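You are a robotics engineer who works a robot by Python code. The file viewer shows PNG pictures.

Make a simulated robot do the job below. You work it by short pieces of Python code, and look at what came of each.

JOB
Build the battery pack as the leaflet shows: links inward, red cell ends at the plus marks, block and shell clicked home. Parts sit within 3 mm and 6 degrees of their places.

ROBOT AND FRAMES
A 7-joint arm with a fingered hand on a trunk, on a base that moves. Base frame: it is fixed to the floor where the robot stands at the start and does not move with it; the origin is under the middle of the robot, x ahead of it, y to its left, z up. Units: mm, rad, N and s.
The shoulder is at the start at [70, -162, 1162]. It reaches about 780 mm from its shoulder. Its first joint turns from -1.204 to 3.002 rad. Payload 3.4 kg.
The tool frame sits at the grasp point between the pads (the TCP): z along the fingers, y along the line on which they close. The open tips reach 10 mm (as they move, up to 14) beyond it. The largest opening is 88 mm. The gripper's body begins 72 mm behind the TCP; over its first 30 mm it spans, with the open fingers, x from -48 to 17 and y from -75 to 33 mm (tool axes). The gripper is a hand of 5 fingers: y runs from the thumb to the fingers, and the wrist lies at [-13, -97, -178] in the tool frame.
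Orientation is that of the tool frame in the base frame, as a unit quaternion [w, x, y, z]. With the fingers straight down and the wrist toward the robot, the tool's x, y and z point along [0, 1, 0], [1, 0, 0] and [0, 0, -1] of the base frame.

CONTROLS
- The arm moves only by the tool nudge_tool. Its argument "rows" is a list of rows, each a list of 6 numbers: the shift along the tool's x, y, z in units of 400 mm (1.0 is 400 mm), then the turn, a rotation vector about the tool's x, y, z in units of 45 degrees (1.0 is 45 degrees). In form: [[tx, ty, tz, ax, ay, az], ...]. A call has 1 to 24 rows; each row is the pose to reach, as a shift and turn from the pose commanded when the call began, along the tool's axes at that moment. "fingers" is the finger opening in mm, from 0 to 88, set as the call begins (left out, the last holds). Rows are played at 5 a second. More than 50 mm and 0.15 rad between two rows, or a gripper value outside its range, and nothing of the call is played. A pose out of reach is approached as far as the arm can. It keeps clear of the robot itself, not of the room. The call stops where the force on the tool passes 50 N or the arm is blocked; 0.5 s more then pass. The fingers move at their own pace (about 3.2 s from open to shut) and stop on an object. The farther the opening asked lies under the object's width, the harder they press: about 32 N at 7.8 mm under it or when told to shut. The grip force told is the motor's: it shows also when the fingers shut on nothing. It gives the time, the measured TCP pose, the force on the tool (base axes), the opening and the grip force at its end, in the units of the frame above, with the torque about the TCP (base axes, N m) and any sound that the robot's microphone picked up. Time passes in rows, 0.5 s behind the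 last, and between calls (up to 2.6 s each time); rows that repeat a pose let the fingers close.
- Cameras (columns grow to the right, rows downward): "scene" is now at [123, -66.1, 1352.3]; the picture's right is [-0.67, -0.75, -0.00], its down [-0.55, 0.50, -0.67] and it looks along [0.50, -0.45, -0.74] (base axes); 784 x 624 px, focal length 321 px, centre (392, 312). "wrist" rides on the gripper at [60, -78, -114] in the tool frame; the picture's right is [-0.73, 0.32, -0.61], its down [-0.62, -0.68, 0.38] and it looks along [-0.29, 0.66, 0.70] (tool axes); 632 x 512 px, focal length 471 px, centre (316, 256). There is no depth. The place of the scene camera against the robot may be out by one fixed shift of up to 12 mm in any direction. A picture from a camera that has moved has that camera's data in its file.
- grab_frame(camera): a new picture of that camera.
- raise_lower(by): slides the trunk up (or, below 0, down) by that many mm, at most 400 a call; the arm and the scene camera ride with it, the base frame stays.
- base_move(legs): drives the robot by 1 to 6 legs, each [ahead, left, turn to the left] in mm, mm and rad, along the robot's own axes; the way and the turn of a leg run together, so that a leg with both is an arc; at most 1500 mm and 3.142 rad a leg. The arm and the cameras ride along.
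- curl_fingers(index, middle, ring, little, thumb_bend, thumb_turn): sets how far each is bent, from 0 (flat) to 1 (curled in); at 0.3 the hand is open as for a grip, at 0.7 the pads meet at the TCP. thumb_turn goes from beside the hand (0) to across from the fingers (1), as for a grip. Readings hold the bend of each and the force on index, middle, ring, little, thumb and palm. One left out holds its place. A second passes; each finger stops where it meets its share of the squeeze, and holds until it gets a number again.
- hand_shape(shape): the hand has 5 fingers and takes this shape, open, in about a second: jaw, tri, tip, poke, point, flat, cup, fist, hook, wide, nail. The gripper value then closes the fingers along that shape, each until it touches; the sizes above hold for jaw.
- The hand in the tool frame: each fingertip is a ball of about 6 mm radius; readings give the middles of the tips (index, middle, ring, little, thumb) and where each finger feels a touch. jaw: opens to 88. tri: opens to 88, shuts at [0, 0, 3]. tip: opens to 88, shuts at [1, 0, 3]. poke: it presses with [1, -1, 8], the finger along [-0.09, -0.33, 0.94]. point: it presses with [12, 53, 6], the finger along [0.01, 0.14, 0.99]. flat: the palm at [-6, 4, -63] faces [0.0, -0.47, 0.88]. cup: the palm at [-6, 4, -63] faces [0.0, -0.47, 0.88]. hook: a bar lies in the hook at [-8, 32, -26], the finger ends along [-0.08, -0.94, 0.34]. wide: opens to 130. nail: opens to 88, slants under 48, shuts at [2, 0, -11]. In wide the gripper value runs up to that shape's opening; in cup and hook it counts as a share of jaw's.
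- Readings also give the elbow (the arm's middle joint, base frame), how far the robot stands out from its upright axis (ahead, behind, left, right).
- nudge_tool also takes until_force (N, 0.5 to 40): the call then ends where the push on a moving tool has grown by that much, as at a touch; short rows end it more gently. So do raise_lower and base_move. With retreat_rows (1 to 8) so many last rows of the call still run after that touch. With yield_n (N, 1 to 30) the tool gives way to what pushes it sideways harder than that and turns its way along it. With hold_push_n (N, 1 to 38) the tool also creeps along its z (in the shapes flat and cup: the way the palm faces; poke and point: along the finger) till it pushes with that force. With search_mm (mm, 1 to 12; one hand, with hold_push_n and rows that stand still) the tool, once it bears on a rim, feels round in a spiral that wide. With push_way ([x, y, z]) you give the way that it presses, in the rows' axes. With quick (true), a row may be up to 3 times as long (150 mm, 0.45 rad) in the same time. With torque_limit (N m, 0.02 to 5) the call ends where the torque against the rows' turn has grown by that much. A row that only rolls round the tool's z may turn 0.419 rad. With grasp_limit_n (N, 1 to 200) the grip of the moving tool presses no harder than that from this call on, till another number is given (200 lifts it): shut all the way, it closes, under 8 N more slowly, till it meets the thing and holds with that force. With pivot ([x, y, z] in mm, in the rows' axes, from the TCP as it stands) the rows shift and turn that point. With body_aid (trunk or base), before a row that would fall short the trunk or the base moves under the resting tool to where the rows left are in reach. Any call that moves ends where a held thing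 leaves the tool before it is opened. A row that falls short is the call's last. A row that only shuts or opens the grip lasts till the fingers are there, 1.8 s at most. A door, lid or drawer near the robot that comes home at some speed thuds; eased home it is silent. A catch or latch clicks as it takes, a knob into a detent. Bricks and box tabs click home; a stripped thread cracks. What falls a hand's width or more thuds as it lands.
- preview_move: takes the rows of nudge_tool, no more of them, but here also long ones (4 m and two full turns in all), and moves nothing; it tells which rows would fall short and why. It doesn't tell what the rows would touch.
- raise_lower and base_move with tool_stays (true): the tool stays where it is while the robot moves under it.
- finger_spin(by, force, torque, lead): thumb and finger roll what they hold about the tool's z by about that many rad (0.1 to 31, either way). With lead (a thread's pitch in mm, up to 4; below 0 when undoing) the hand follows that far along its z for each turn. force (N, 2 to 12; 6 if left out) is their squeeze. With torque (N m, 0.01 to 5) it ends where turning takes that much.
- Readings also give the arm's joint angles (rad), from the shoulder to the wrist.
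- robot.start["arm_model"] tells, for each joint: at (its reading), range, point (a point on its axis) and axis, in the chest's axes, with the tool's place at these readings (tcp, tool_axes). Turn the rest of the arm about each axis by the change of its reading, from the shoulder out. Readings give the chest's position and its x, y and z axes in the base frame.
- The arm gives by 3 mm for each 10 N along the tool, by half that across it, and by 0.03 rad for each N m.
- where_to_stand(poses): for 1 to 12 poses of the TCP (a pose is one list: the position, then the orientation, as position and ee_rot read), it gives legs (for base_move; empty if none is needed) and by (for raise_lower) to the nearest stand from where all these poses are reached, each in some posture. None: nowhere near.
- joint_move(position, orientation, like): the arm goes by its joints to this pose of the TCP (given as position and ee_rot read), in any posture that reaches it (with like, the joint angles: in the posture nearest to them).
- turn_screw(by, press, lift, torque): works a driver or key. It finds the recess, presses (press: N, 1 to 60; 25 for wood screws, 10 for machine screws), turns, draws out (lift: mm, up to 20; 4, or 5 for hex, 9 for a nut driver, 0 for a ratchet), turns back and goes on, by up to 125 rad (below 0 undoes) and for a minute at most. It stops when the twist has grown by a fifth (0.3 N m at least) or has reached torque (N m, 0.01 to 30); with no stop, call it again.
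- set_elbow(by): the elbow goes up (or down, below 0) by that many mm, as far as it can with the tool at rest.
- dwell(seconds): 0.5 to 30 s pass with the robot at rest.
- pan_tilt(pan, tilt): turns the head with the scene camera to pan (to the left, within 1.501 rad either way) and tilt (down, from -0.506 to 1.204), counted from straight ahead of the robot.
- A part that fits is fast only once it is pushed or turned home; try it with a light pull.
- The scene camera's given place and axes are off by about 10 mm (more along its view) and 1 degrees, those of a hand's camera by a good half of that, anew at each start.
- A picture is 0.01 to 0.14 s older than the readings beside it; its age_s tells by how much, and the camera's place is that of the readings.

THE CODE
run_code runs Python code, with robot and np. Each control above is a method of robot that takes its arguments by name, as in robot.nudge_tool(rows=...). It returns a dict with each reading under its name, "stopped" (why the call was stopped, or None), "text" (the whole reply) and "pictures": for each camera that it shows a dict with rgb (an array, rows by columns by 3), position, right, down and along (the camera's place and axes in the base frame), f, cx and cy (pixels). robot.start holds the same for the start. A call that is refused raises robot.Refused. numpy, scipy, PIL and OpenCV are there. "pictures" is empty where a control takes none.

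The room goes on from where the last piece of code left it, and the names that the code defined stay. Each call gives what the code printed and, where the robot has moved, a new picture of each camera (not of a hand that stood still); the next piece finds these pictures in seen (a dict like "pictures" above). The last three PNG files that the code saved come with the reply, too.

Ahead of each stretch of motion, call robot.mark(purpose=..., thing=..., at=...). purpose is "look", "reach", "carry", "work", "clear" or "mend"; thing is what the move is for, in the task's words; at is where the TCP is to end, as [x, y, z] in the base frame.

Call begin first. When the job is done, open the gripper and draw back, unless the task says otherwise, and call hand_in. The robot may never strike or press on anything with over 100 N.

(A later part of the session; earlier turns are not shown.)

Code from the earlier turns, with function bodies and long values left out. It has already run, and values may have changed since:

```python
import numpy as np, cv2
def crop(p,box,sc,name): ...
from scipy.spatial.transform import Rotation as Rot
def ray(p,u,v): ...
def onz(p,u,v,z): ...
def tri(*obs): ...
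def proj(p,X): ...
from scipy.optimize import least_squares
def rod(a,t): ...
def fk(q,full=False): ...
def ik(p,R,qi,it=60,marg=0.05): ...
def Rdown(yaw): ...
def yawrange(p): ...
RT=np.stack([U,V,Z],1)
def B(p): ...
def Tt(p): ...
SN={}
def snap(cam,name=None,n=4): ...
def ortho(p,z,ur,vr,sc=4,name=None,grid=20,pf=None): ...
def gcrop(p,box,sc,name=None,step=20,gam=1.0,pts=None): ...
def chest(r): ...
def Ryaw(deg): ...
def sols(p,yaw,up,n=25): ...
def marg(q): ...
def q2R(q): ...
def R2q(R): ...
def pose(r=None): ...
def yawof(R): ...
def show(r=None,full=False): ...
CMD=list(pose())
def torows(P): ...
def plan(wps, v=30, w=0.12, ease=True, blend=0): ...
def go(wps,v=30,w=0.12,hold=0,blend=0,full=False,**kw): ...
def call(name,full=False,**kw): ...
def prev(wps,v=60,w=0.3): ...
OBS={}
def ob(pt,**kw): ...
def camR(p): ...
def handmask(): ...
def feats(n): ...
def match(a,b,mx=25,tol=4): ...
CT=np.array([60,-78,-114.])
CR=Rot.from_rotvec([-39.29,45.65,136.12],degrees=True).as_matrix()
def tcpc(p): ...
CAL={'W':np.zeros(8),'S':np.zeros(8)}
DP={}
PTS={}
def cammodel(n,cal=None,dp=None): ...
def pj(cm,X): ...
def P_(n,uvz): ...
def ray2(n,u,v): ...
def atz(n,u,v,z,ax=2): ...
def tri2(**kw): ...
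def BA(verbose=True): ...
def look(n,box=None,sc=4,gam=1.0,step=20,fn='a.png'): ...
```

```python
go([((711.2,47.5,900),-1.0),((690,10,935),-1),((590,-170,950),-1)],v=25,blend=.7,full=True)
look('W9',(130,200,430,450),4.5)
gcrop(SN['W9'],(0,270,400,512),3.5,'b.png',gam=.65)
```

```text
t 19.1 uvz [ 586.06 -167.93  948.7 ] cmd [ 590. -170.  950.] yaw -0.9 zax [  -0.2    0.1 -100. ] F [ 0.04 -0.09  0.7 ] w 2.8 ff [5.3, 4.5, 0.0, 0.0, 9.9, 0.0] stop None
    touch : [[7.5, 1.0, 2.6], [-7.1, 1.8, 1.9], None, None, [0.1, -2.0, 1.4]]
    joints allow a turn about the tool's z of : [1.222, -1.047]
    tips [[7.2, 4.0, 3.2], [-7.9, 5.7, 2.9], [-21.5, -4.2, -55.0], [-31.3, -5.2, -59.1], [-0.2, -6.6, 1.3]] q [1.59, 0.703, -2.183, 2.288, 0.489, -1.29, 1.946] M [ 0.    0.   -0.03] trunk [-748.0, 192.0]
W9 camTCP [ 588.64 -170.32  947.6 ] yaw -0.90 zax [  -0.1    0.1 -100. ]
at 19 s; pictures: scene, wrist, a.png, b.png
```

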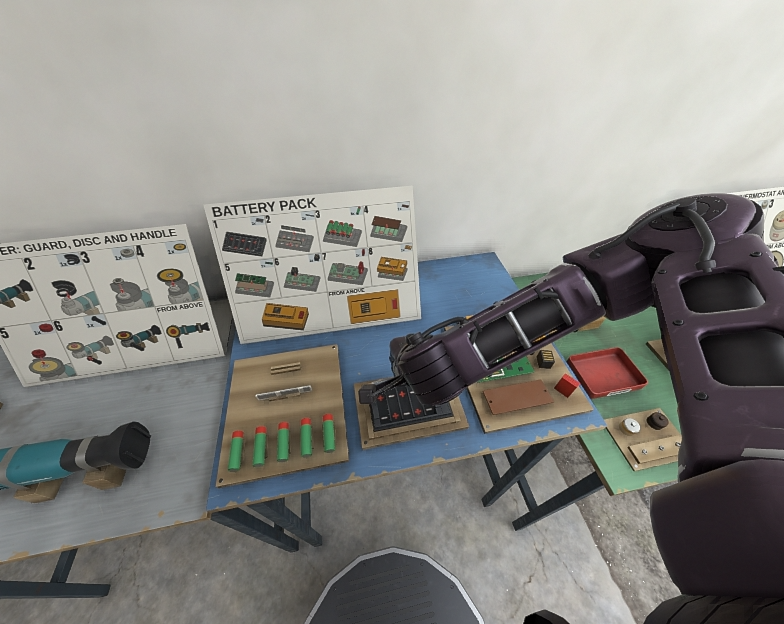

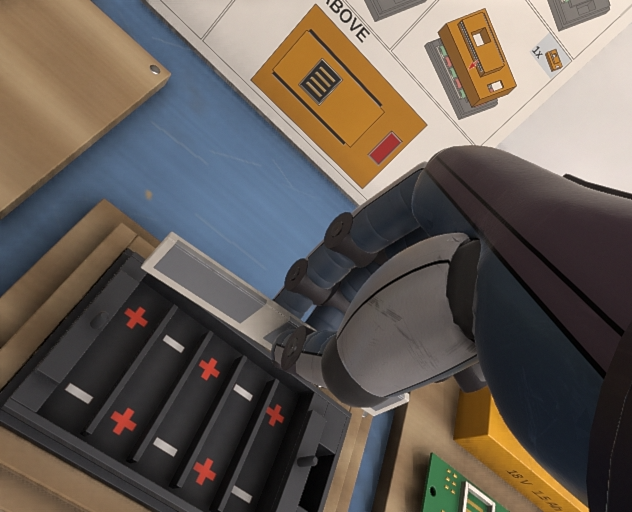

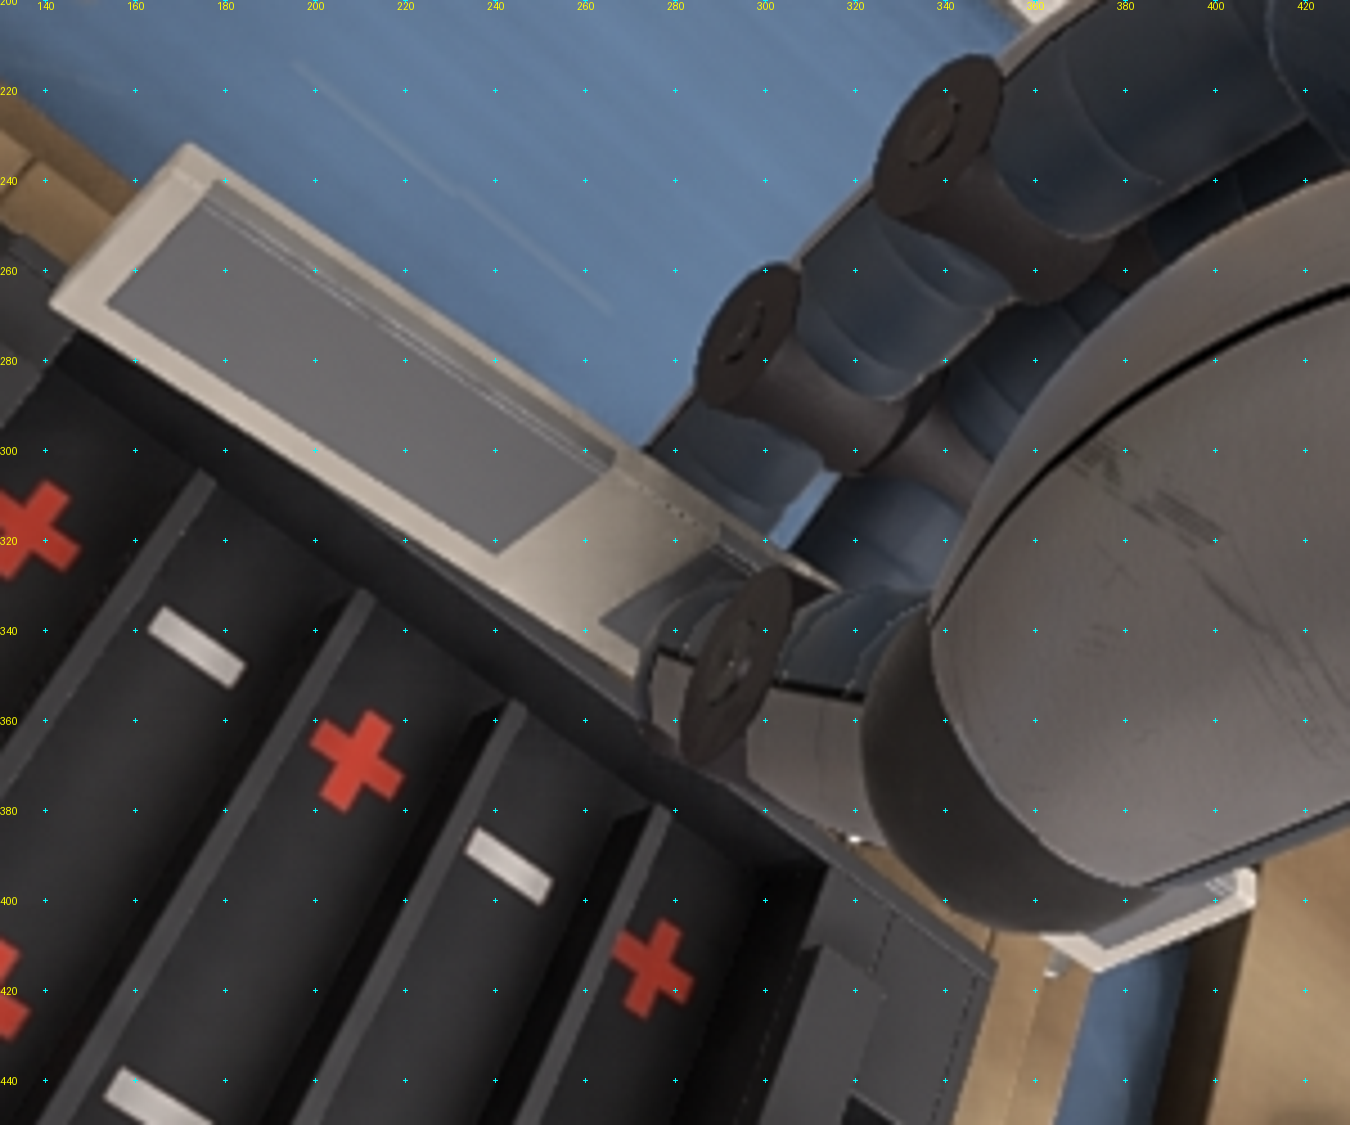

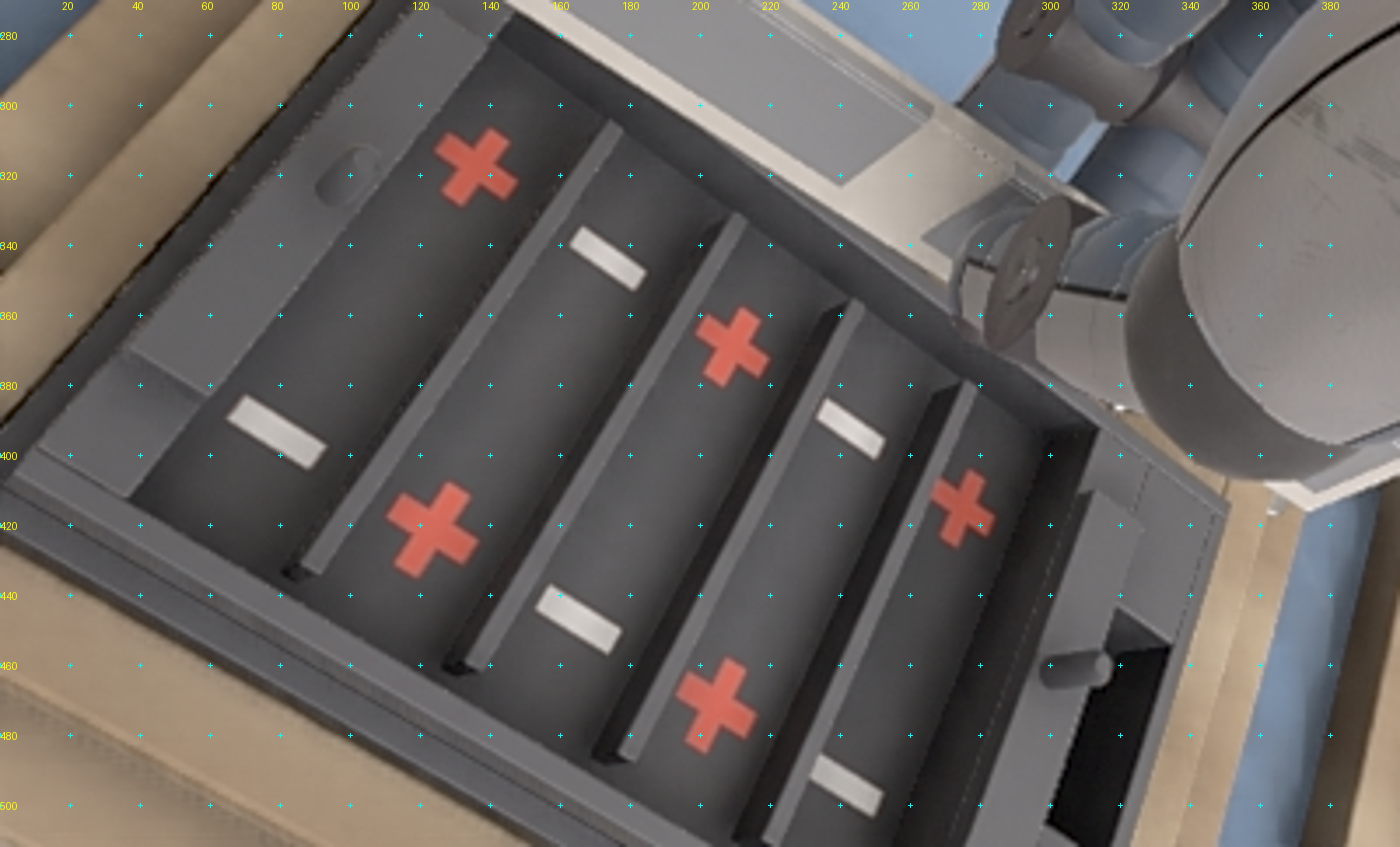

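```python
def blob(n,u,v,kind,rad=16):
    a=SN[n]['rgb'].astype(float);x0,y0=max(0,int(u-rad)),max(0,int(v-rad));w=a[y0:int(v+rad),x0:int(u+rad)]
    g=w[...,0]-w[...,1] if kind=='p' else w.min(2)
    c=g[int(v-y0)-1:int(v-y0)+2,int(u-x0)-1:int(u-x0)+2].max();bg=np.percentile(g,30)
    m=np.clip((g-bg)/(c*.9-bg),0,1);k,lab=cv2.connectedComponents((m>.4).astype(np.uint8))
    l=lab[int(v-y0),int(u-x0)]
    if l==0: return None
    mk=cv2.dilate((lab==l).astype(np.uint8),np.ones((3,3)))*m
    yy,xx=np.mgrid[:m.shape[0],:m.shape[1]];return (float((xx*mk).sum()/mk.sum()+x0+.5),float((yy*mk).sum()/mk.sum()+y0+.5))
for k,uv in dict(p1=(136,317.5),m1=(79,393.5),m2=(173.5,344),p2=(123.5,421),p3=(209,369),m3=(165,447),m4=(243,392.3),p4=(204.5,471.5),p5=(275,415),m5=(241.5,494.3)).items():
    b=blob('W9',*uv,k[0]);ob(k,W9=b)
ob('screwFR',W9=(155,69.7));ob('bcR',W9=(170.7,72));ob('fixFL',W9=(104.3,198.5))
ob('p3',S1=(403.6,367));ob('p5',S1=(427.6,363));ob('p4',S1=(421.6,386));ob('m5',S1=(434,383.5));ob('m3',S1=(408.9,388.1));ob('m4',S1=(415.8,364.9))
ob('wallNLin',W1=(134.7,502),W9=(36.6,412));ob('ledgeNLo',W1=(134.7,481),W9=(37,369.3));ob('ledgeFLi',W9=(139.3,282.3));ob('pinLtop',W1=(165,452.5),W9=(104.5,316));ob('rib1F',W1=(197,434.3),W9=(176.3,305.5));ob('rib2F',W1=(215.7,447),W9=(211.5,332))
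ob('fL',W6=(175,227.3));ob('fR',W6=(405.8,410));ob('screwFR',W6=(463.5,405.5));ob('nL',W6=(30.5,403.7))
match('W1','W9');match('W3','W9');match('W5','W6');match('W4','W6')
BA()
def fitpose(n,model,uvs,x0,prior=None,sig=.5):
    model=np.array(model,float);uvs=np.array(uvs,float)
    def f(x):
        e=(P_(n,model@Rot.from_rotvec(x[3:],degrees=True).as_matrix().T+x[:3])-uvs).ravel()/sig
        return e if prior is None else np.r_[e,prior(x)]
    o=least_squares(f,np.array(x0,float));sd=np.sqrt(np.diag(np.linalg.inv(o.jac.T@o.jac)))
    print('fit',o.x,'sd',sd,'res',(o.fun[:2*len(uvs)]*sig).round(1));return o.x
for L in(52,51.5):
    SM=dict(TLB=(1.5,L,9),TLF=(-1.5,L,9),BLF=(-1.5,L,-9),TRB=(1.5,-L,9),TRF=(-1.5,-L,9),BRF=(-1.5,-L,-9))
    def fitstrip(n,x0,prior=None,**kw): return fitpose(n,[SM[k] for k in kw],list(kw.values()),x0,prior)
    fitstrip('W6',[710,48,860,0,0,0],TLB=(175,227.3),TLF=(169.5,233.8),BLF=(148.5,258),TRB=(405.8,410),TRF=(405.3,417.5))
    fitstrip('W9',[589,-170,940,0,0,0],TLB=(172,231.3),TLF=(167.5,237.5),BLF=(140.7,267.3),TRB=(409,394),TRF=(409,401.3),BRF=(373.7,416))
```

```text
W1 W9 8
W3 W9 0
W5 W6 25
W4 W6 11
cost 319 m 1346 it 25
W [ 5.25  4.06 -7.62  0.66  0.06 -0.17 -0.04  0.28] sd [0.63 0.61 2.66 0.17 0.18 0.18 0.39 0.38]
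S [ 9.33  0.6  13.03 -0.13  0.27  0.67  0.08  0.28]
S0 [-0.36  0.4   0.22] [-0.01  0.02 -0.03]
S1 [ 0.42 -0.53 -0.51] [0.02 0.01 0.02]
S3 [ 0.15 -0.12  0.  ] [-0.   -0.03 -0.02]
W0 [-0.01 -0.04 -0.  ] [-0.01  0.   -0.  ]
W1 [ 0.69  0.21 -0.02] [-0.07 -0.09  0.08]
W2 [ 0.27 -0.17  0.08] [ 0.02 -0.02 -0.04]
W3 [-0.81  0.42 -0.05] [-0.02  0.09  0.12]
W4 [ 0.12 -0.37  0.54] [ 0.08  0.33 -0.01]
W5 [-0.19 -0.   -0.21] [-0.1  -0.28 -0.08]
W6 [ 0.34  0.11 -0.2 ] [ 0.11 -0.06  0.02]
W9 [-0.5   0.03  0.06] [ 0.01 -0.04 -0.02]
fL [712.62 100.13 869.01] sd [1.5 1.6 2.3] res 0.5
fR [712.2   -4.05 867.95] sd [1.3 1.6 2. ] res 0.2
fLb [710.43  99.74 849.93] sd [1.5 1.6 2.6] res 1.3
fRb [708.89  -3.64 850.73] sd [1.3 1.6 2.1] res 0.5
nL [652.91 100.64 868.29] sd [1.3 1.5 2.4] res 0.8
nR [651.53  -3.44 869.15] sd [1.3 1.6 2.2] res 0.0
nRb [648.6   -3.24 851.82] sd [1.3 1.6 2.3] res 0.2
screwFR [746.84 -54.13 850.53] sd [1.3 1.6 2. ] res 0.9
screwNL [513.99 153.2  852.77] sd [3.6 2.2 6.3] res 0.1
bcR [753.68 -61.35 851.13] sd [1.3 1.6 2.1] res 0.6
fl2 [709.4   20.56 869.72] sd [1.4 1.6 2.4] res 0.1
nl2 [649.49  20.84 869.98] sd [1.3 1.6 2.3] res 0.6
p1 [ 603.97 -133.96  855.15] sd [1.4 1.7 2.8] res 0.2
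p2 [ 563.23 -155.05  854.99] sd [1.4 1.8 3. ] res 0.3
m1 [ 563.21 -133.53  855.84] sd [1.4 1.7 2.9] res 0.5
m2 [ 603.92 -155.38  855.03] sd [1.5 1.8 2.9] res 0.2
fixFL [648.8  -86.72 849.99] sd [1.4 1.6 2.3] res 0.3
frameFL [ 638.2  -101.35  857.83] sd [1.5 2.2 4. ] res 0.1
frameFLin [ 628.03 -110.71  859.52] sd [1.4 2.2 3.9] res 0.1
wallFLout [ 623.73 -114.65  867.5 ] sd [1.4 2.2 3.7] res 0.2
wallFLin [ 620.65 -125.06  868.02] sd [1.4 2.2 3.7] res 0.2
ledgeFLo [ 609.32 -114.63  872.9 ] sd [1.4 2.1 3.6] res 0.1
ledgeFLi [ 609.6  -124.19  873.5 ] sd [1.3 1.7 2.3] res 0.3
p3 [ 603.52 -176.97  855.06] sd [2.3 3.2 6.2] res 0.1
m3 [ 563.56 -177.06  853.06] sd [1.5 2.4 4.7] res 0.1
m4 [ 604.54 -199.34  852.68] sd [2.  3.3 5.5] res 0.2
p4 [ 563.48 -199.13  852.43] sd [1.5 2.6 4.5] res 0.3
p5 [ 603.78 -220.71  853.6 ] sd [1.8 3.4 5. ] res 0.0
m5 [ 563.72 -220.47  850.38] sd [1.4 2.9 4.5] res 0.4
wallNLin [ 547.07 -124.07  868.98] sd [1.3 1.7 3.1] res 0.4
ledgeNLo [ 558.52 -114.74  871.65] sd [1.3 1.7 2.8] res 0.1
pinLtop [ 584.23 -121.18  883.16] sd [1.4 1.7 2.7] res 0.1
rib1F [ 616.59 -144.89  863.13] sd [1.5 1.8 2.9] res 0.5
rib2F [ 616.53 -166.61  862.3 ] sd [1.5 2.  3.1] res 0.3
fit [711.69  47.78 858.25  -1.09   0.86  -1.3 ] sd [0.34 0.12 0.56 0.62 0.87 0.47] res [-0.1  0.2  0.2 -0.2 -0.1 -0.   0.5  0.1 -0.5 -0.1]
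fit [ 589.7  -170.21  940.11    0.42    9.31    4.59] sd [0.36 0.13 0.56 0.44 0.6  0.35] res [-0.3 -0.1  0.3  0.   0.   0.1 -0.   0.1 -0.  -0.   0.1 -0.1]
fit [710.94  48.33 859.4   -1.12   0.49  -1.32] sd [0.34 0.11 0.55 0.62 0.85 0.46] res [-0.1  0.1  0.1 -0.1 -0.1  0.   0.6  0.  -0.6 -0. ]
fit [ 589.06 -169.7   941.07    0.23    8.98    4.43] sd [0.35 0.12 0.54 0.44 0.59 0.35] res [-0.3 -0.2  0.2  0.   0.1  0.1  0.1  0.1 -0.  -0.  -0.1 -0.1]
at 19 s; pictures: none, as the robot has not moved
```

```python
for nm,uv,z in [('wallFRin',(313.7,392.5),867),('wallNLin',(36.6,412),867),('wallN2',(203,511),867),('wallF',(262,358),867),('rib4F',(277,379.3),863),('rib1N',(88.5,433.3),863),('rib3N',(179,486.5),863),('pinR',(314.8,461),883)]:print(nm,atz('W9',*uv,z))
for k in('p1','m2','p3','m4','p5','m1','p2','m3','p4','m5'):print(k,atz('W9',*OBS[k]['W9'],855))
def toolpose(n):
    o,R,*_=cammodel(n);R0_=R@Rot.from_rotvec(CAL['W'][3:6]).as_matrix().T;Rt=R0_@CR.T
    return Tt(o-R0_@CAL['W'][:3]-Rt@CT),RT.T@Rt
def RV(v): return Rot.from_rotvec(v,degrees=True).as_matrix()
def inhand(n,x):
    p,R=toolpose(n);return R.T@(x[:3]-p),R.T@RV(x[3:])
def toolfor(H,pos,rv):
    R=RV(rv)@H[1].T;return np.array(pos)-R@H[0],RT@R
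x=fitstrip('W9',[589,-170,940,0,0,0],TLB=(172,231.3),TLF=(167.5,237.5),BLF=(140.7,267.3),TRB=(409,394),TRF=(409,401.3),BRF=(373.7,416))
H=inhand('W9',x);print(H[0])
wp=toolfor(H,(618,-177.3,885),(0,0,-0.3));print(wp[0]);prev([wp,toolfor(H,(618,-177.3,864),(0,0,-0.3))])
```

```text
wallFRin [ 620.09 -230.15  867.  ]
wallNLin [ 547.54 -124.18  867.  ]
wallN2 [ 546.51 -200.1   867.  ]
wallF [ 618.65 -194.96  867.  ]
rib4F [ 616.04 -209.23  863.  ]
rib1N [ 550.89 -144.56  863.  ]
rib3N [ 550.71 -187.48  863.  ]
pinR [ 582.95 -233.64  883.  ]
p1 [ 603.99 -133.95  855.  ]
m2 [ 603.86 -155.35  855.  ]
p3 [ 603.54 -176.98  855.  ]
m4 [ 603.44 -198.39  855.  ]
p5 [ 603.14 -220.01  855.  ]
m1 [ 563.46 -133.54  855.  ]
p2 [ 563.21 -155.09  855.  ]
m3 [ 563.04 -176.5   855.  ]
p4 [ 562.8  -198.14  855.  ]
m5 [ 562.45 -218.16  855.  ]
fit [ 589.06 -169.7   941.07    0.23    8.98    4.43] sd [0.35 0.12 0.54 0.44 0.59 0.35] res [-0.3 -0.2  0.2  0.   0.1  0.1  0.1  0.1 -0.  -0.  -0.1 -0.1]
[0.59 0.92 6.6 ]
[ 616.01 -177.74  891.37]
2 every row is in reach
fingertips at the last pose, as now bent (base frame): [[499.0, -405.0, 867.0], [494.0, -419.0, 867.0], [470.0, -421.0, 923.0], [464.0, -429.0, 926.0], [486.0, -407.0, 867.0]]
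at 19 s; pictures: scene, wrist
```

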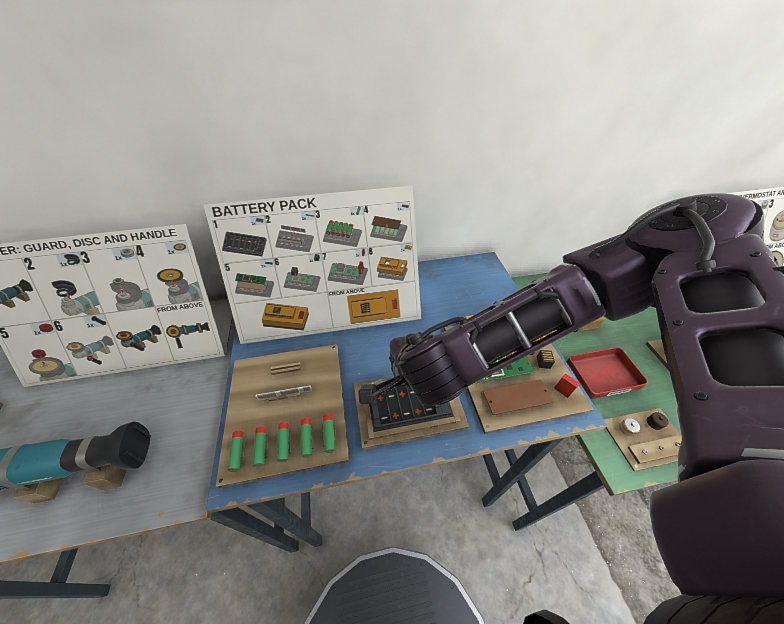

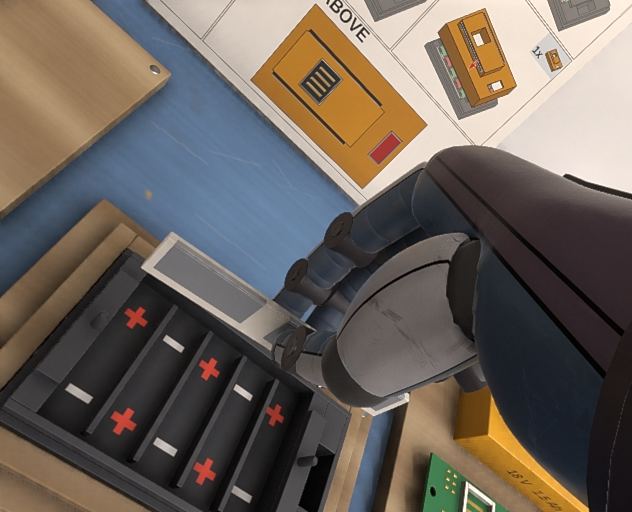

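```python
wp=toolfor(H,(618.5,-177.2,885.5),(0,0,-0.55))
go([wp],v=20,w=.06,full=True)
look('W10',(130,200,430,450),4.5,gam=.7)
gcrop(SN['W10'],(0,200,420,512),3.3,'b.png',gam=.6)
```

```text
t 20.6 uvz [ 615.47 -175.43  890.5 ] cmd [ 616.51 -177.63  891.87] yaw -5.7 zax [ 15.7  -1.5 -98.8] F [-0.29  0.42 -1.  ] w 3.2 ff [5.9, 3.3, 0.0, 0.0, 9.2, 0.0] stop None
    touch : [[6.2, 1.0, 2.2], [-7.3, 1.4, 2.5], None, None, [0.2, -2.5, 2.7]]
    joints allow a turn about the tool's z of : [0.698, -6.109]
    tips [[6.3, 5.0, 2.8], [-6.9, 6.3, 3.0], [-21.5, -4.2, -55.0], [-31.3, -5.2, -59.1], [-0.3, -5.7, 1.4]] q [1.388, 0.635, -2.217, 2.101, 0.187, -1.346, 2.105] M [ 0.   -0.01  0.  ] trunk [-748.0, 192.0]
W10 camTCP [ 617.43 -176.97  890.41] yaw -5.65 zax [ 15.7  -1.4 -98.7]
at 21 s; pictures: scene, wrist, a.png, b.png
```

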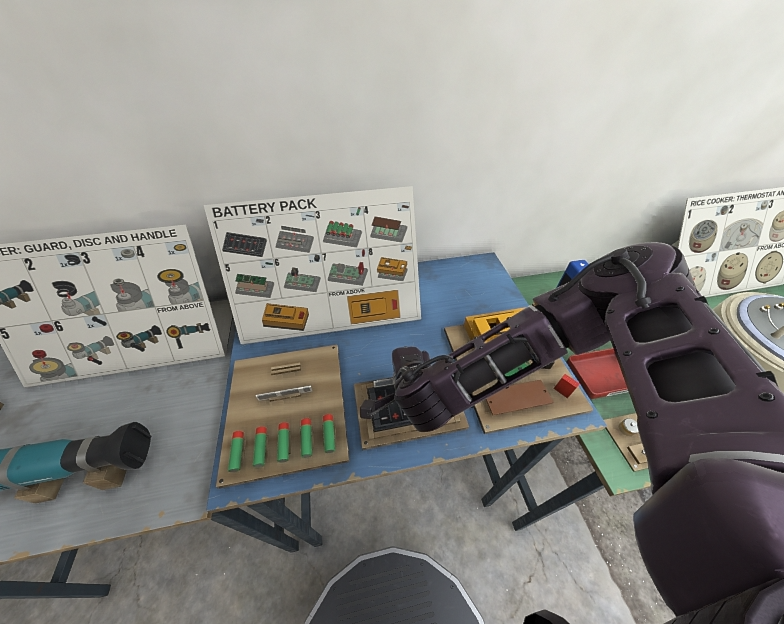

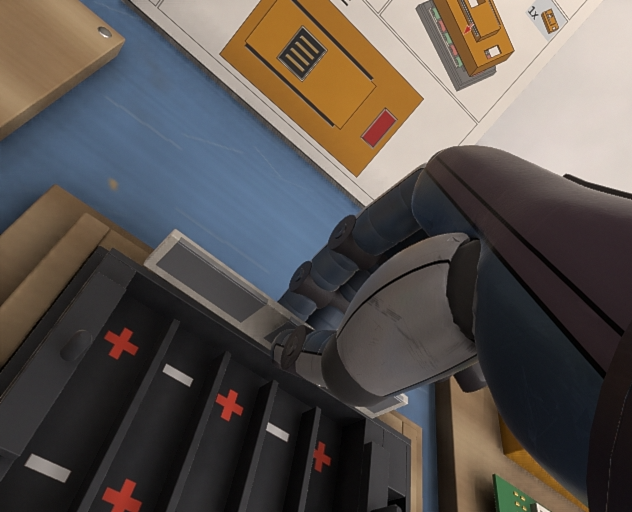

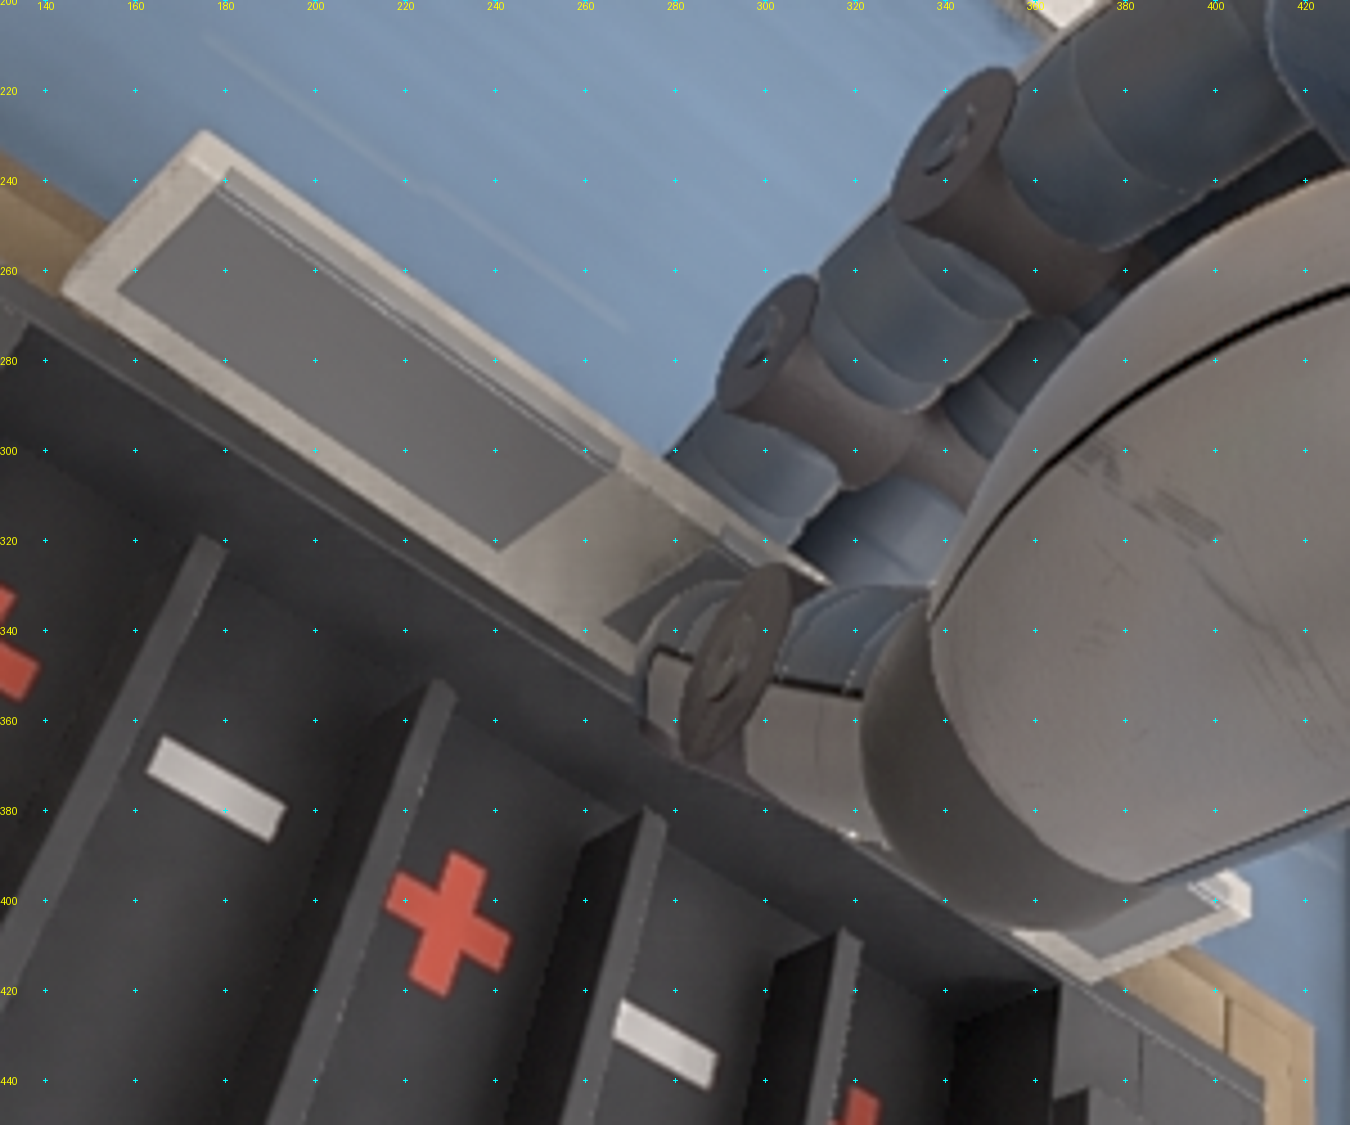

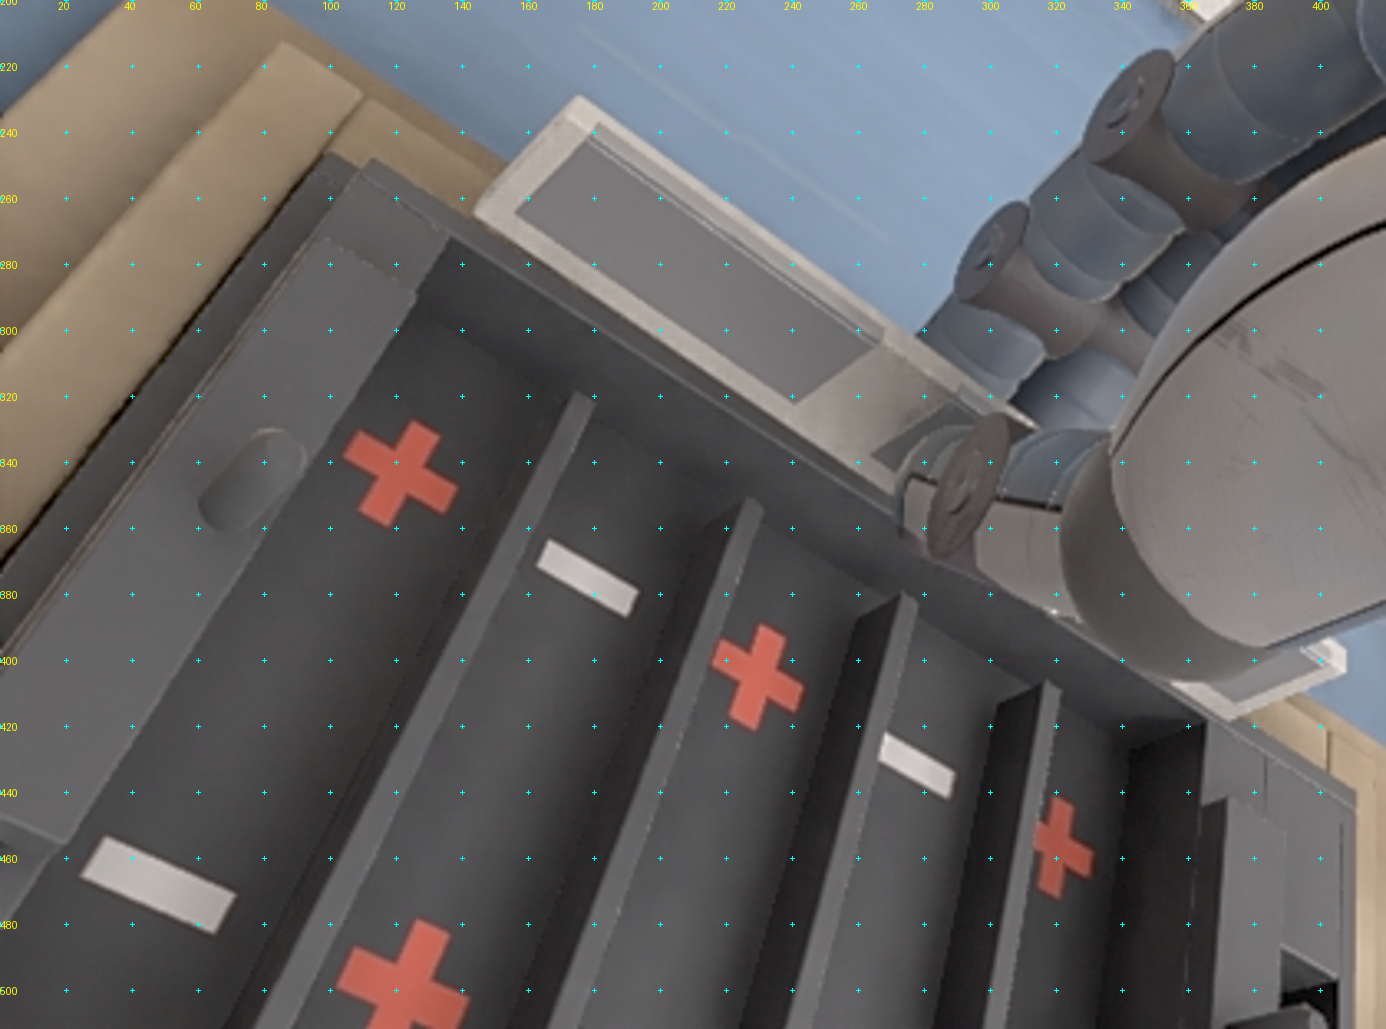

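```python
for k,uv in dict(p1=(121.5,343.5),m1=(47.5,468),m2=(178,375),p3=(229.5,405)).items():
    ob(k,W10=blob('W10',*uv,k[0],rad=28))
ob('m4',W10=(277.3,431.7))
ob('screwFR',W10=(104.7,32));ob('frameFL',W10=(85.7,212.3));ob('frameFLin',W10=(99.5,245.5));ob('wallFLout',W10=(112.7,247.7));ob('wallFLin',W10=(136.2,271.7));ob('ledgeFLo',W10=(98,271.3));ob('ledgeFLi',W10=(126.3,289))
ob('rib1F',W10=(177.7,320.3));ob('rib2F',W10=(229,352.3));ob('rib3F',W10=(275.7,381),W9=(245.3,356.3));ob('rib4F',W10=(319.2,407.3),W9=(277,379.3));ob('wallFRin',W10=(365.5,418),W9=(313.7,392.5))
ob('rib4Fb',W10=(302.3,413.5),W9=(266.7,383));ob('floorFR',W10=(342,427),W9=(299.3,396.3));ob('ledgeFRi',W10=(371.8,441.7),W9=(312.3,410))
ob('pinLtop',W10=(83.3,338.5));ob('ledgeNLi',W10=(20,455.5),W9=(59,382.5));ob('pockFL',W10=(388.3,486.3),W9=(318.3,443.3));ob('pockFR',W10=(405.5,497),W9=(334.7,454.3))
del OBS['m5']
match('W9','W10')
BA()
x=fitstrip('W10',[618,-177,885,0,0,0],TLB=(175.5,228.3),TLF=(170.5,235),BLF=(143.3,264.3),TRB=(408,397.3),TRF=(408,404),BRF=(372.3,418.3))
print(inhand('W10',x)[0])
```

```text
W9 W10 25
cost 477 m 1514 it 3
W [ 5.23  4.09 -7.66  0.68  0.08 -0.21 -0.19  0.3 ] sd [0.58 0.57 2.51 0.15 0.16 0.15 0.34 0.36]
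S [10.15  1.06 13.36 -0.09  0.21  0.61  0.07  0.38]
S0 [-0.49  0.31  0.22] [-0.01  0.02 -0.03]
S1 [ 0.51 -0.48 -0.53] [0.02 0.01 0.03]
S3 [ 0.17 -0.09 -0.  ] [ 0.   -0.03 -0.02]
W0 [-0.09 -0.05 -0.05] [-0.01  0.03 -0.01]
W1 [ 0.77  0.19 -0.01] [-0.09 -0.1   0.07]
W10 [-0.19  0.36 -0.02] [ 0.11  0.01 -0.01]
W2 [ 0.31 -0.39  0.2 ] [ 0.01 -0.02 -0.02]
W3 [-0.76  0.36 -0.07] [-0.03  0.08  0.13]
W4 [ 0.13 -0.38  0.53] [ 0.08  0.33 -0.01]
W5 [-0.2  -0.   -0.24] [-0.1  -0.28 -0.07]
W6 [ 0.32  0.11 -0.26] [ 0.12 -0.06  0.02]
W9 [-0.54 -0.07  0.12] [-0.08 -0.09 -0.02]
fL [712.53 100.16 868.97] sd [1.4 1.5 2.2] res 0.5
fR [712.12  -4.11 868.03] sd [1.2 1.6 1.9] res 0.2
fLb [710.33  99.77 849.9 ] sd [1.5 1.5 2.5] res 1.3
fRb [708.79  -3.7  850.82] sd [1.2 1.6 2. ] res 0.5
nL [652.78 100.61 868.24] sd [1.2 1.5 2.3] res 0.8
nR [651.4   -3.53 869.29] sd [1.2 1.6 2.1] res 0.0
nRb [648.45  -3.35 851.95] sd [1.2 1.6 2.2] res 0.2
screwFR [746.71 -54.14 850.7 ] sd [1.2 1.6 1.8] res 1.0
screwNL [514.16 152.98 851.89] sd [3.5 2.1 6. ] res 0.1
bcR [753.6  -61.42 851.31] sd [1.3 1.6 1.8] res 0.6
fl2 [709.28  20.52 869.86] sd [1.3 1.6 2.2] res 0.1
nl2 [649.35  20.76 870.08] sd [1.2 1.6 2.2] res 0.6
p1 [ 603.99 -134.23  854.85] sd [1.3 1.6 2.2] res 0.3
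p2 [ 563.07 -155.29  855.26] sd [1.3 1.7 2.6] res 0.3
m1 [ 563.18 -133.68  855.68] sd [1.2 1.6 2.5] res 0.7
m2 [ 603.94 -155.67  854.84] sd [1.3 1.7 2.2] res 0.3
fixFL [648.58 -86.94 850.32] sd [1.3 1.6 2. ] res 0.4
frameFL [ 637.68 -101.23  859.27] sd [1.3 1.6 1.9] res 0.1
frameFLin [ 627.97 -111.15  860.29] sd [1.3 1.6 1.9] res 0.6
wallFLout [ 623.42 -114.73  868.77] sd [1.2 1.6 1.9] res 0.4
wallFLin [ 620.17 -124.83  869.11] sd [1.3 1.6 1.9] res 0.4
ledgeFLo [ 609.29 -115.11  873.68] sd [1.2 1.6 1.9] res 0.7
ledgeFLi [ 609.5  -124.55  873.41] sd [1.2 1.6 1.9] res 0.5
p3 [ 603.57 -177.31  854.94] sd [1.4 1.9 2.5] res 0.2
m3 [ 563.23 -177.12  854.05] sd [1.4 2.2 4.2] res 0.1
m4 [ 602.3  -197.91  857.55] sd [1.4 2.1 2.7] res 1.1
p4 [ 563.15 -199.12  853.48] sd [1.3 2.4 4. ] res 0.3
p5 [ 603.27 -220.55  854.85] sd [1.6 3.1 4.4] res 0.0
wallNLin [ 546.93 -124.32  869.08] sd [1.2 1.6 2.8] res 0.3
ledgeNLo [ 558.38 -114.97  871.72] sd [1.2 1.6 2.6] res 0.1
pinLtop [ 584.63 -121.39  881.52] sd [1.3 1.6 2.2] res 0.7
rib1F [ 616.24 -145.11  863.84] sd [1.3 1.7 2.1] res 0.6
rib2F [ 615.66 -166.45  864.2 ] sd [1.3 1.7 2.1] res 0.5
rib3F [ 615.69 -187.9   864.03] sd [1.4 2.  2.4] res 0.1
rib4F [ 614.86 -208.56  865.3 ] sd [1.3 2.  2.3] res 0.0
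wallFRin [ 619.26 -229.46  868.92] sd [1.3 2.1 2.3] res 0.3
rib4Fb [ 615.59 -208.66  854.82] sd [1.4 2.1 2.5] res 0.6
floorFR [ 620.7  -230.63  853.64] sd [1.4 2.2 2.5] res 0.0
ledgeFRi [ 608.29 -229.71  873.16] sd [1.3 2.1 2.2] res 0.1
ledgeNLi [ 555.75 -123.51  881.2 ] sd [1.5 1.8 4.5] res 0.3
pockFL [ 595.35 -239.05  873.54] sd [1.3 2.1 2.2] res 0.0
pockFR [ 597.84 -253.63  868.74] sd [1.3 2.2 2.2] res 0.3
fit [ 619.2  -176.33  884.13    0.58   -0.21   -1.33] sd [0.43 0.15 0.48 0.41 0.6  0.39] res [-0.5  0.2  0.4 -0.2  0.  -0.   0.2 -0.2 -0.1  0.2 -0.1 -0. ]
[0.44 0.91 6.48]
at 21 s; pictures: none, as the robot has not moved
```

```python
def corr(n,x,pos,rv):
    # command that takes the held part from measured pose x to (pos, rv)
    p,R=toolpose(n);dR=RV(rv)@RV(x[3:]).T
    pn=np.array(pos)+dR@(p-x[:3])
    return Tt(CMD[0])+pn-p, RT@dR@RT.T@CMD[1]
def locate(n,sig=.5,**kw):
    # refine this picture's pose on known points
    X=np.array([PTS[k] for k in kw]);uv=np.array(list(kw.values()))
    f=lambda d:np.r_[(pj(cammodel(n,dp=d),X@RT.T)-uv).ravel()/sig,d[:3]/1.0,d[3:]/.003]
    o=least_squares(f,np.zeros(6),x_scale=[1,1,1,.003,.003,.003],loss='soft_l1',f_scale=2);DP[n]=o.x
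    print('locate',n,Tt(o.x[:3]),Tt(o.x[3:])*57.3,'res',(o.fun[:-6]*sig).round(1),'TCP',toolpose(n)[0])
def marks(n,keys,rad=30):
    d={}
    for k in keys:
        uv=P_(n,PTS[k])
        if 15<uv[0]<617 and 15<uv[1]<497:
            b=blob(n,*uv,k[0],rad)
            if b:d[k]=b
    return d
go([corr('W10',x,(617.3,-177.3,879.3),(0,0,-.6))],v=3,hold=1)
look('W11',(120,200,440,460),4.3,gam=.6)
```

```text
t 21.3 uvz [ 613.79 -177.59  886.  ] cmd [ 614.64 -178.56  887.05] yaw -5.2 zax [ 15.1  -1.8 -98.8] F [ 0.09  0.04 -0.5 ] w 3.2 ff [5.9, 3.3, 0.1, 0.1, 9.2, 0.0] stop None
    touch : [[5.1, 1.2, 3.1], [-6.7, 2.3, 2.8], None, None, [-0.1, -2.9, 2.4]]
    joints allow a turn about the tool's z of : [0.698, -6.109]
W11 camTCP [ 615.46 -178.73  886.63] yaw -5.03 zax [ 15.4  -1.8 -98.8]
at 21 s; pictures: scene, wrist, a.png
```

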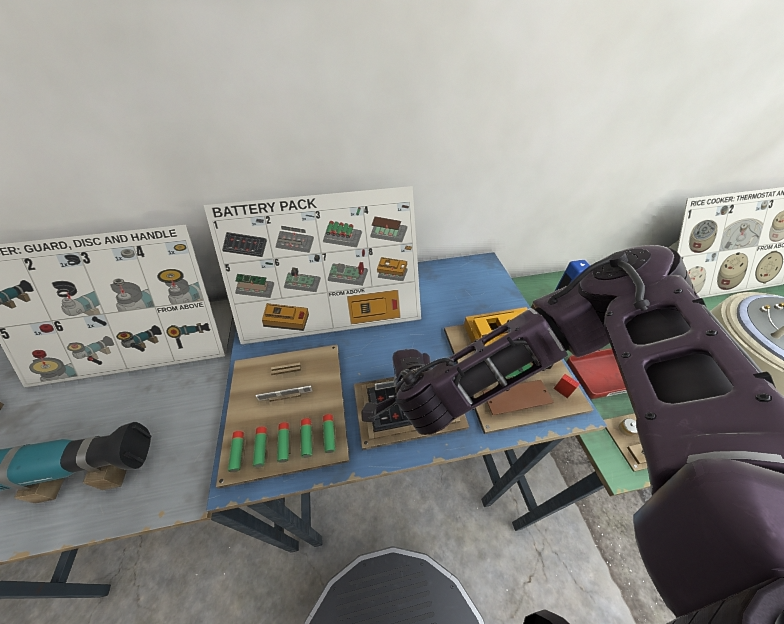

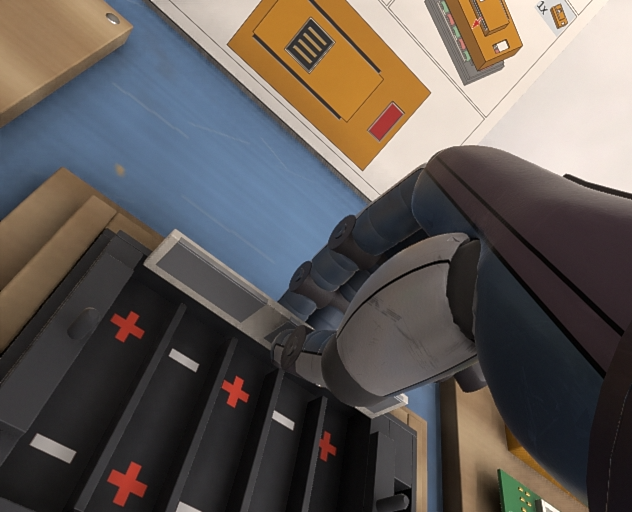

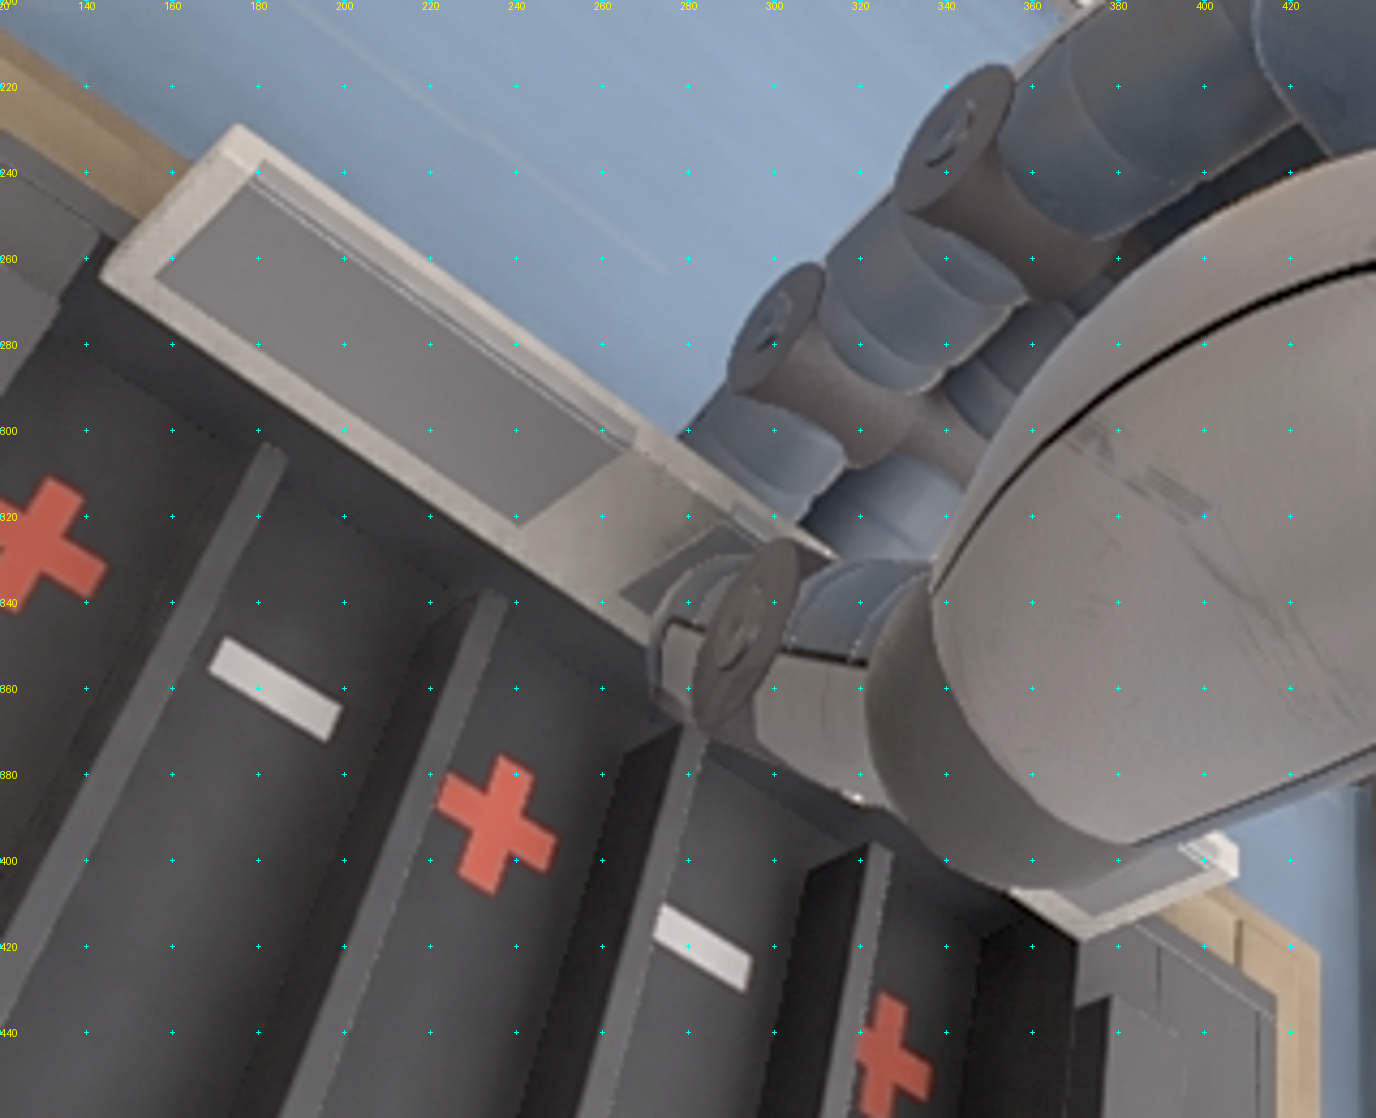

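```python
locate('W11',**marks('W11',['p1','m1','m2','p3','p2']),rib4F=(325,397),rib1F=(184.3,304.3),ledgeFRi=(378,431.3),floorFR=(348,418.7),ledgeFLi=(133.5,269.5))
x=fitstrip('W11',[618,-177,880,0,0,0],TLB=(175.5,228.3),TLF=(170.5,235),BLF=(143,264.3),TRB=(408,397.3),TRF=(408,404),BRF=(372.2,418.5))
for k in('BLF','BRF'):print(k,x[:3]+RV(x[3:])@SM[k])
print(atz('W11',143.5,253,869),atz('W11',371,420,869))
```

```text
locate W11 [-0.53  0.57 -1.52] [ 0.02 -0.07  0.09] res [-0.1 -0.2 -0.1 -0.   0.   0.1  0.1  0.2 -0.1 -0.   0.3 -0.6 -0.1  0.2  0.2  0.7 -0.6 -0.8  0.2  0.4] TCP [ 614.94 -178.15  885.11]
fit [ 616.69 -177.84  879.01    0.27    0.09   -0.54] sd [0.43 0.15 0.48 0.41 0.6  0.38] res [-0.5  0.2  0.4 -0.2  0.1  0.1  0.1 -0.2 -0.   0.3 -0.1 -0.1]
BLF [ 615.66 -126.28  870.25]
BRF [ 614.69 -229.28  869.77]
[ 620.57 -124.63  869.  ] [ 614.38 -229.51  869.  ]
at 21 s; pictures: none, as the robot has not moved
```

```python
a=corr('W11',x,(617.7,-177.0,878.8),(0,0,-.55));b=corr('W11',x,(617.9,-177.0,870.5),(0,0,-.55))
go([a,b],v=2,hold=1,until_force=2.5)
look('W12',(120,200,440,460),4.3,gam=.6)
```

```text
t 23.2 uvz [ 614.21 -175.55  877.7 ] cmd [ 614.21 -175.55  877.7 ] yaw -5.0 zax [ 15.1  -2.5 -98.8] F [-0.38 -1.37  0.6 ] w 2.2 ff [5.6, 5.0, 0.0, 0.0, 9.0, 0.0] stop stopped in row 7: the force on the tool changed by as much as was asked; the commanded pose now lies on the row's line, as far along as the tool got
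    touch : [[6.6, 0.9, 2.3], [-7.6, 3.3, 5.4], None, None, [-0.1, -1.7, 1.2]]
    joints allow a turn about the tool's z of : [0.698, -6.109]
    stopped in row 7 : the force on the tool changed by as much as was asked; the commanded pose now lies on the row's line, as far along as the tool got
W12 camTCP [ 615.09 -176.24  879.02] yaw -5.02 zax [ 15.3  -2.4 -98.8]
at 23 s; pictures: scene, wrist, a.png
```

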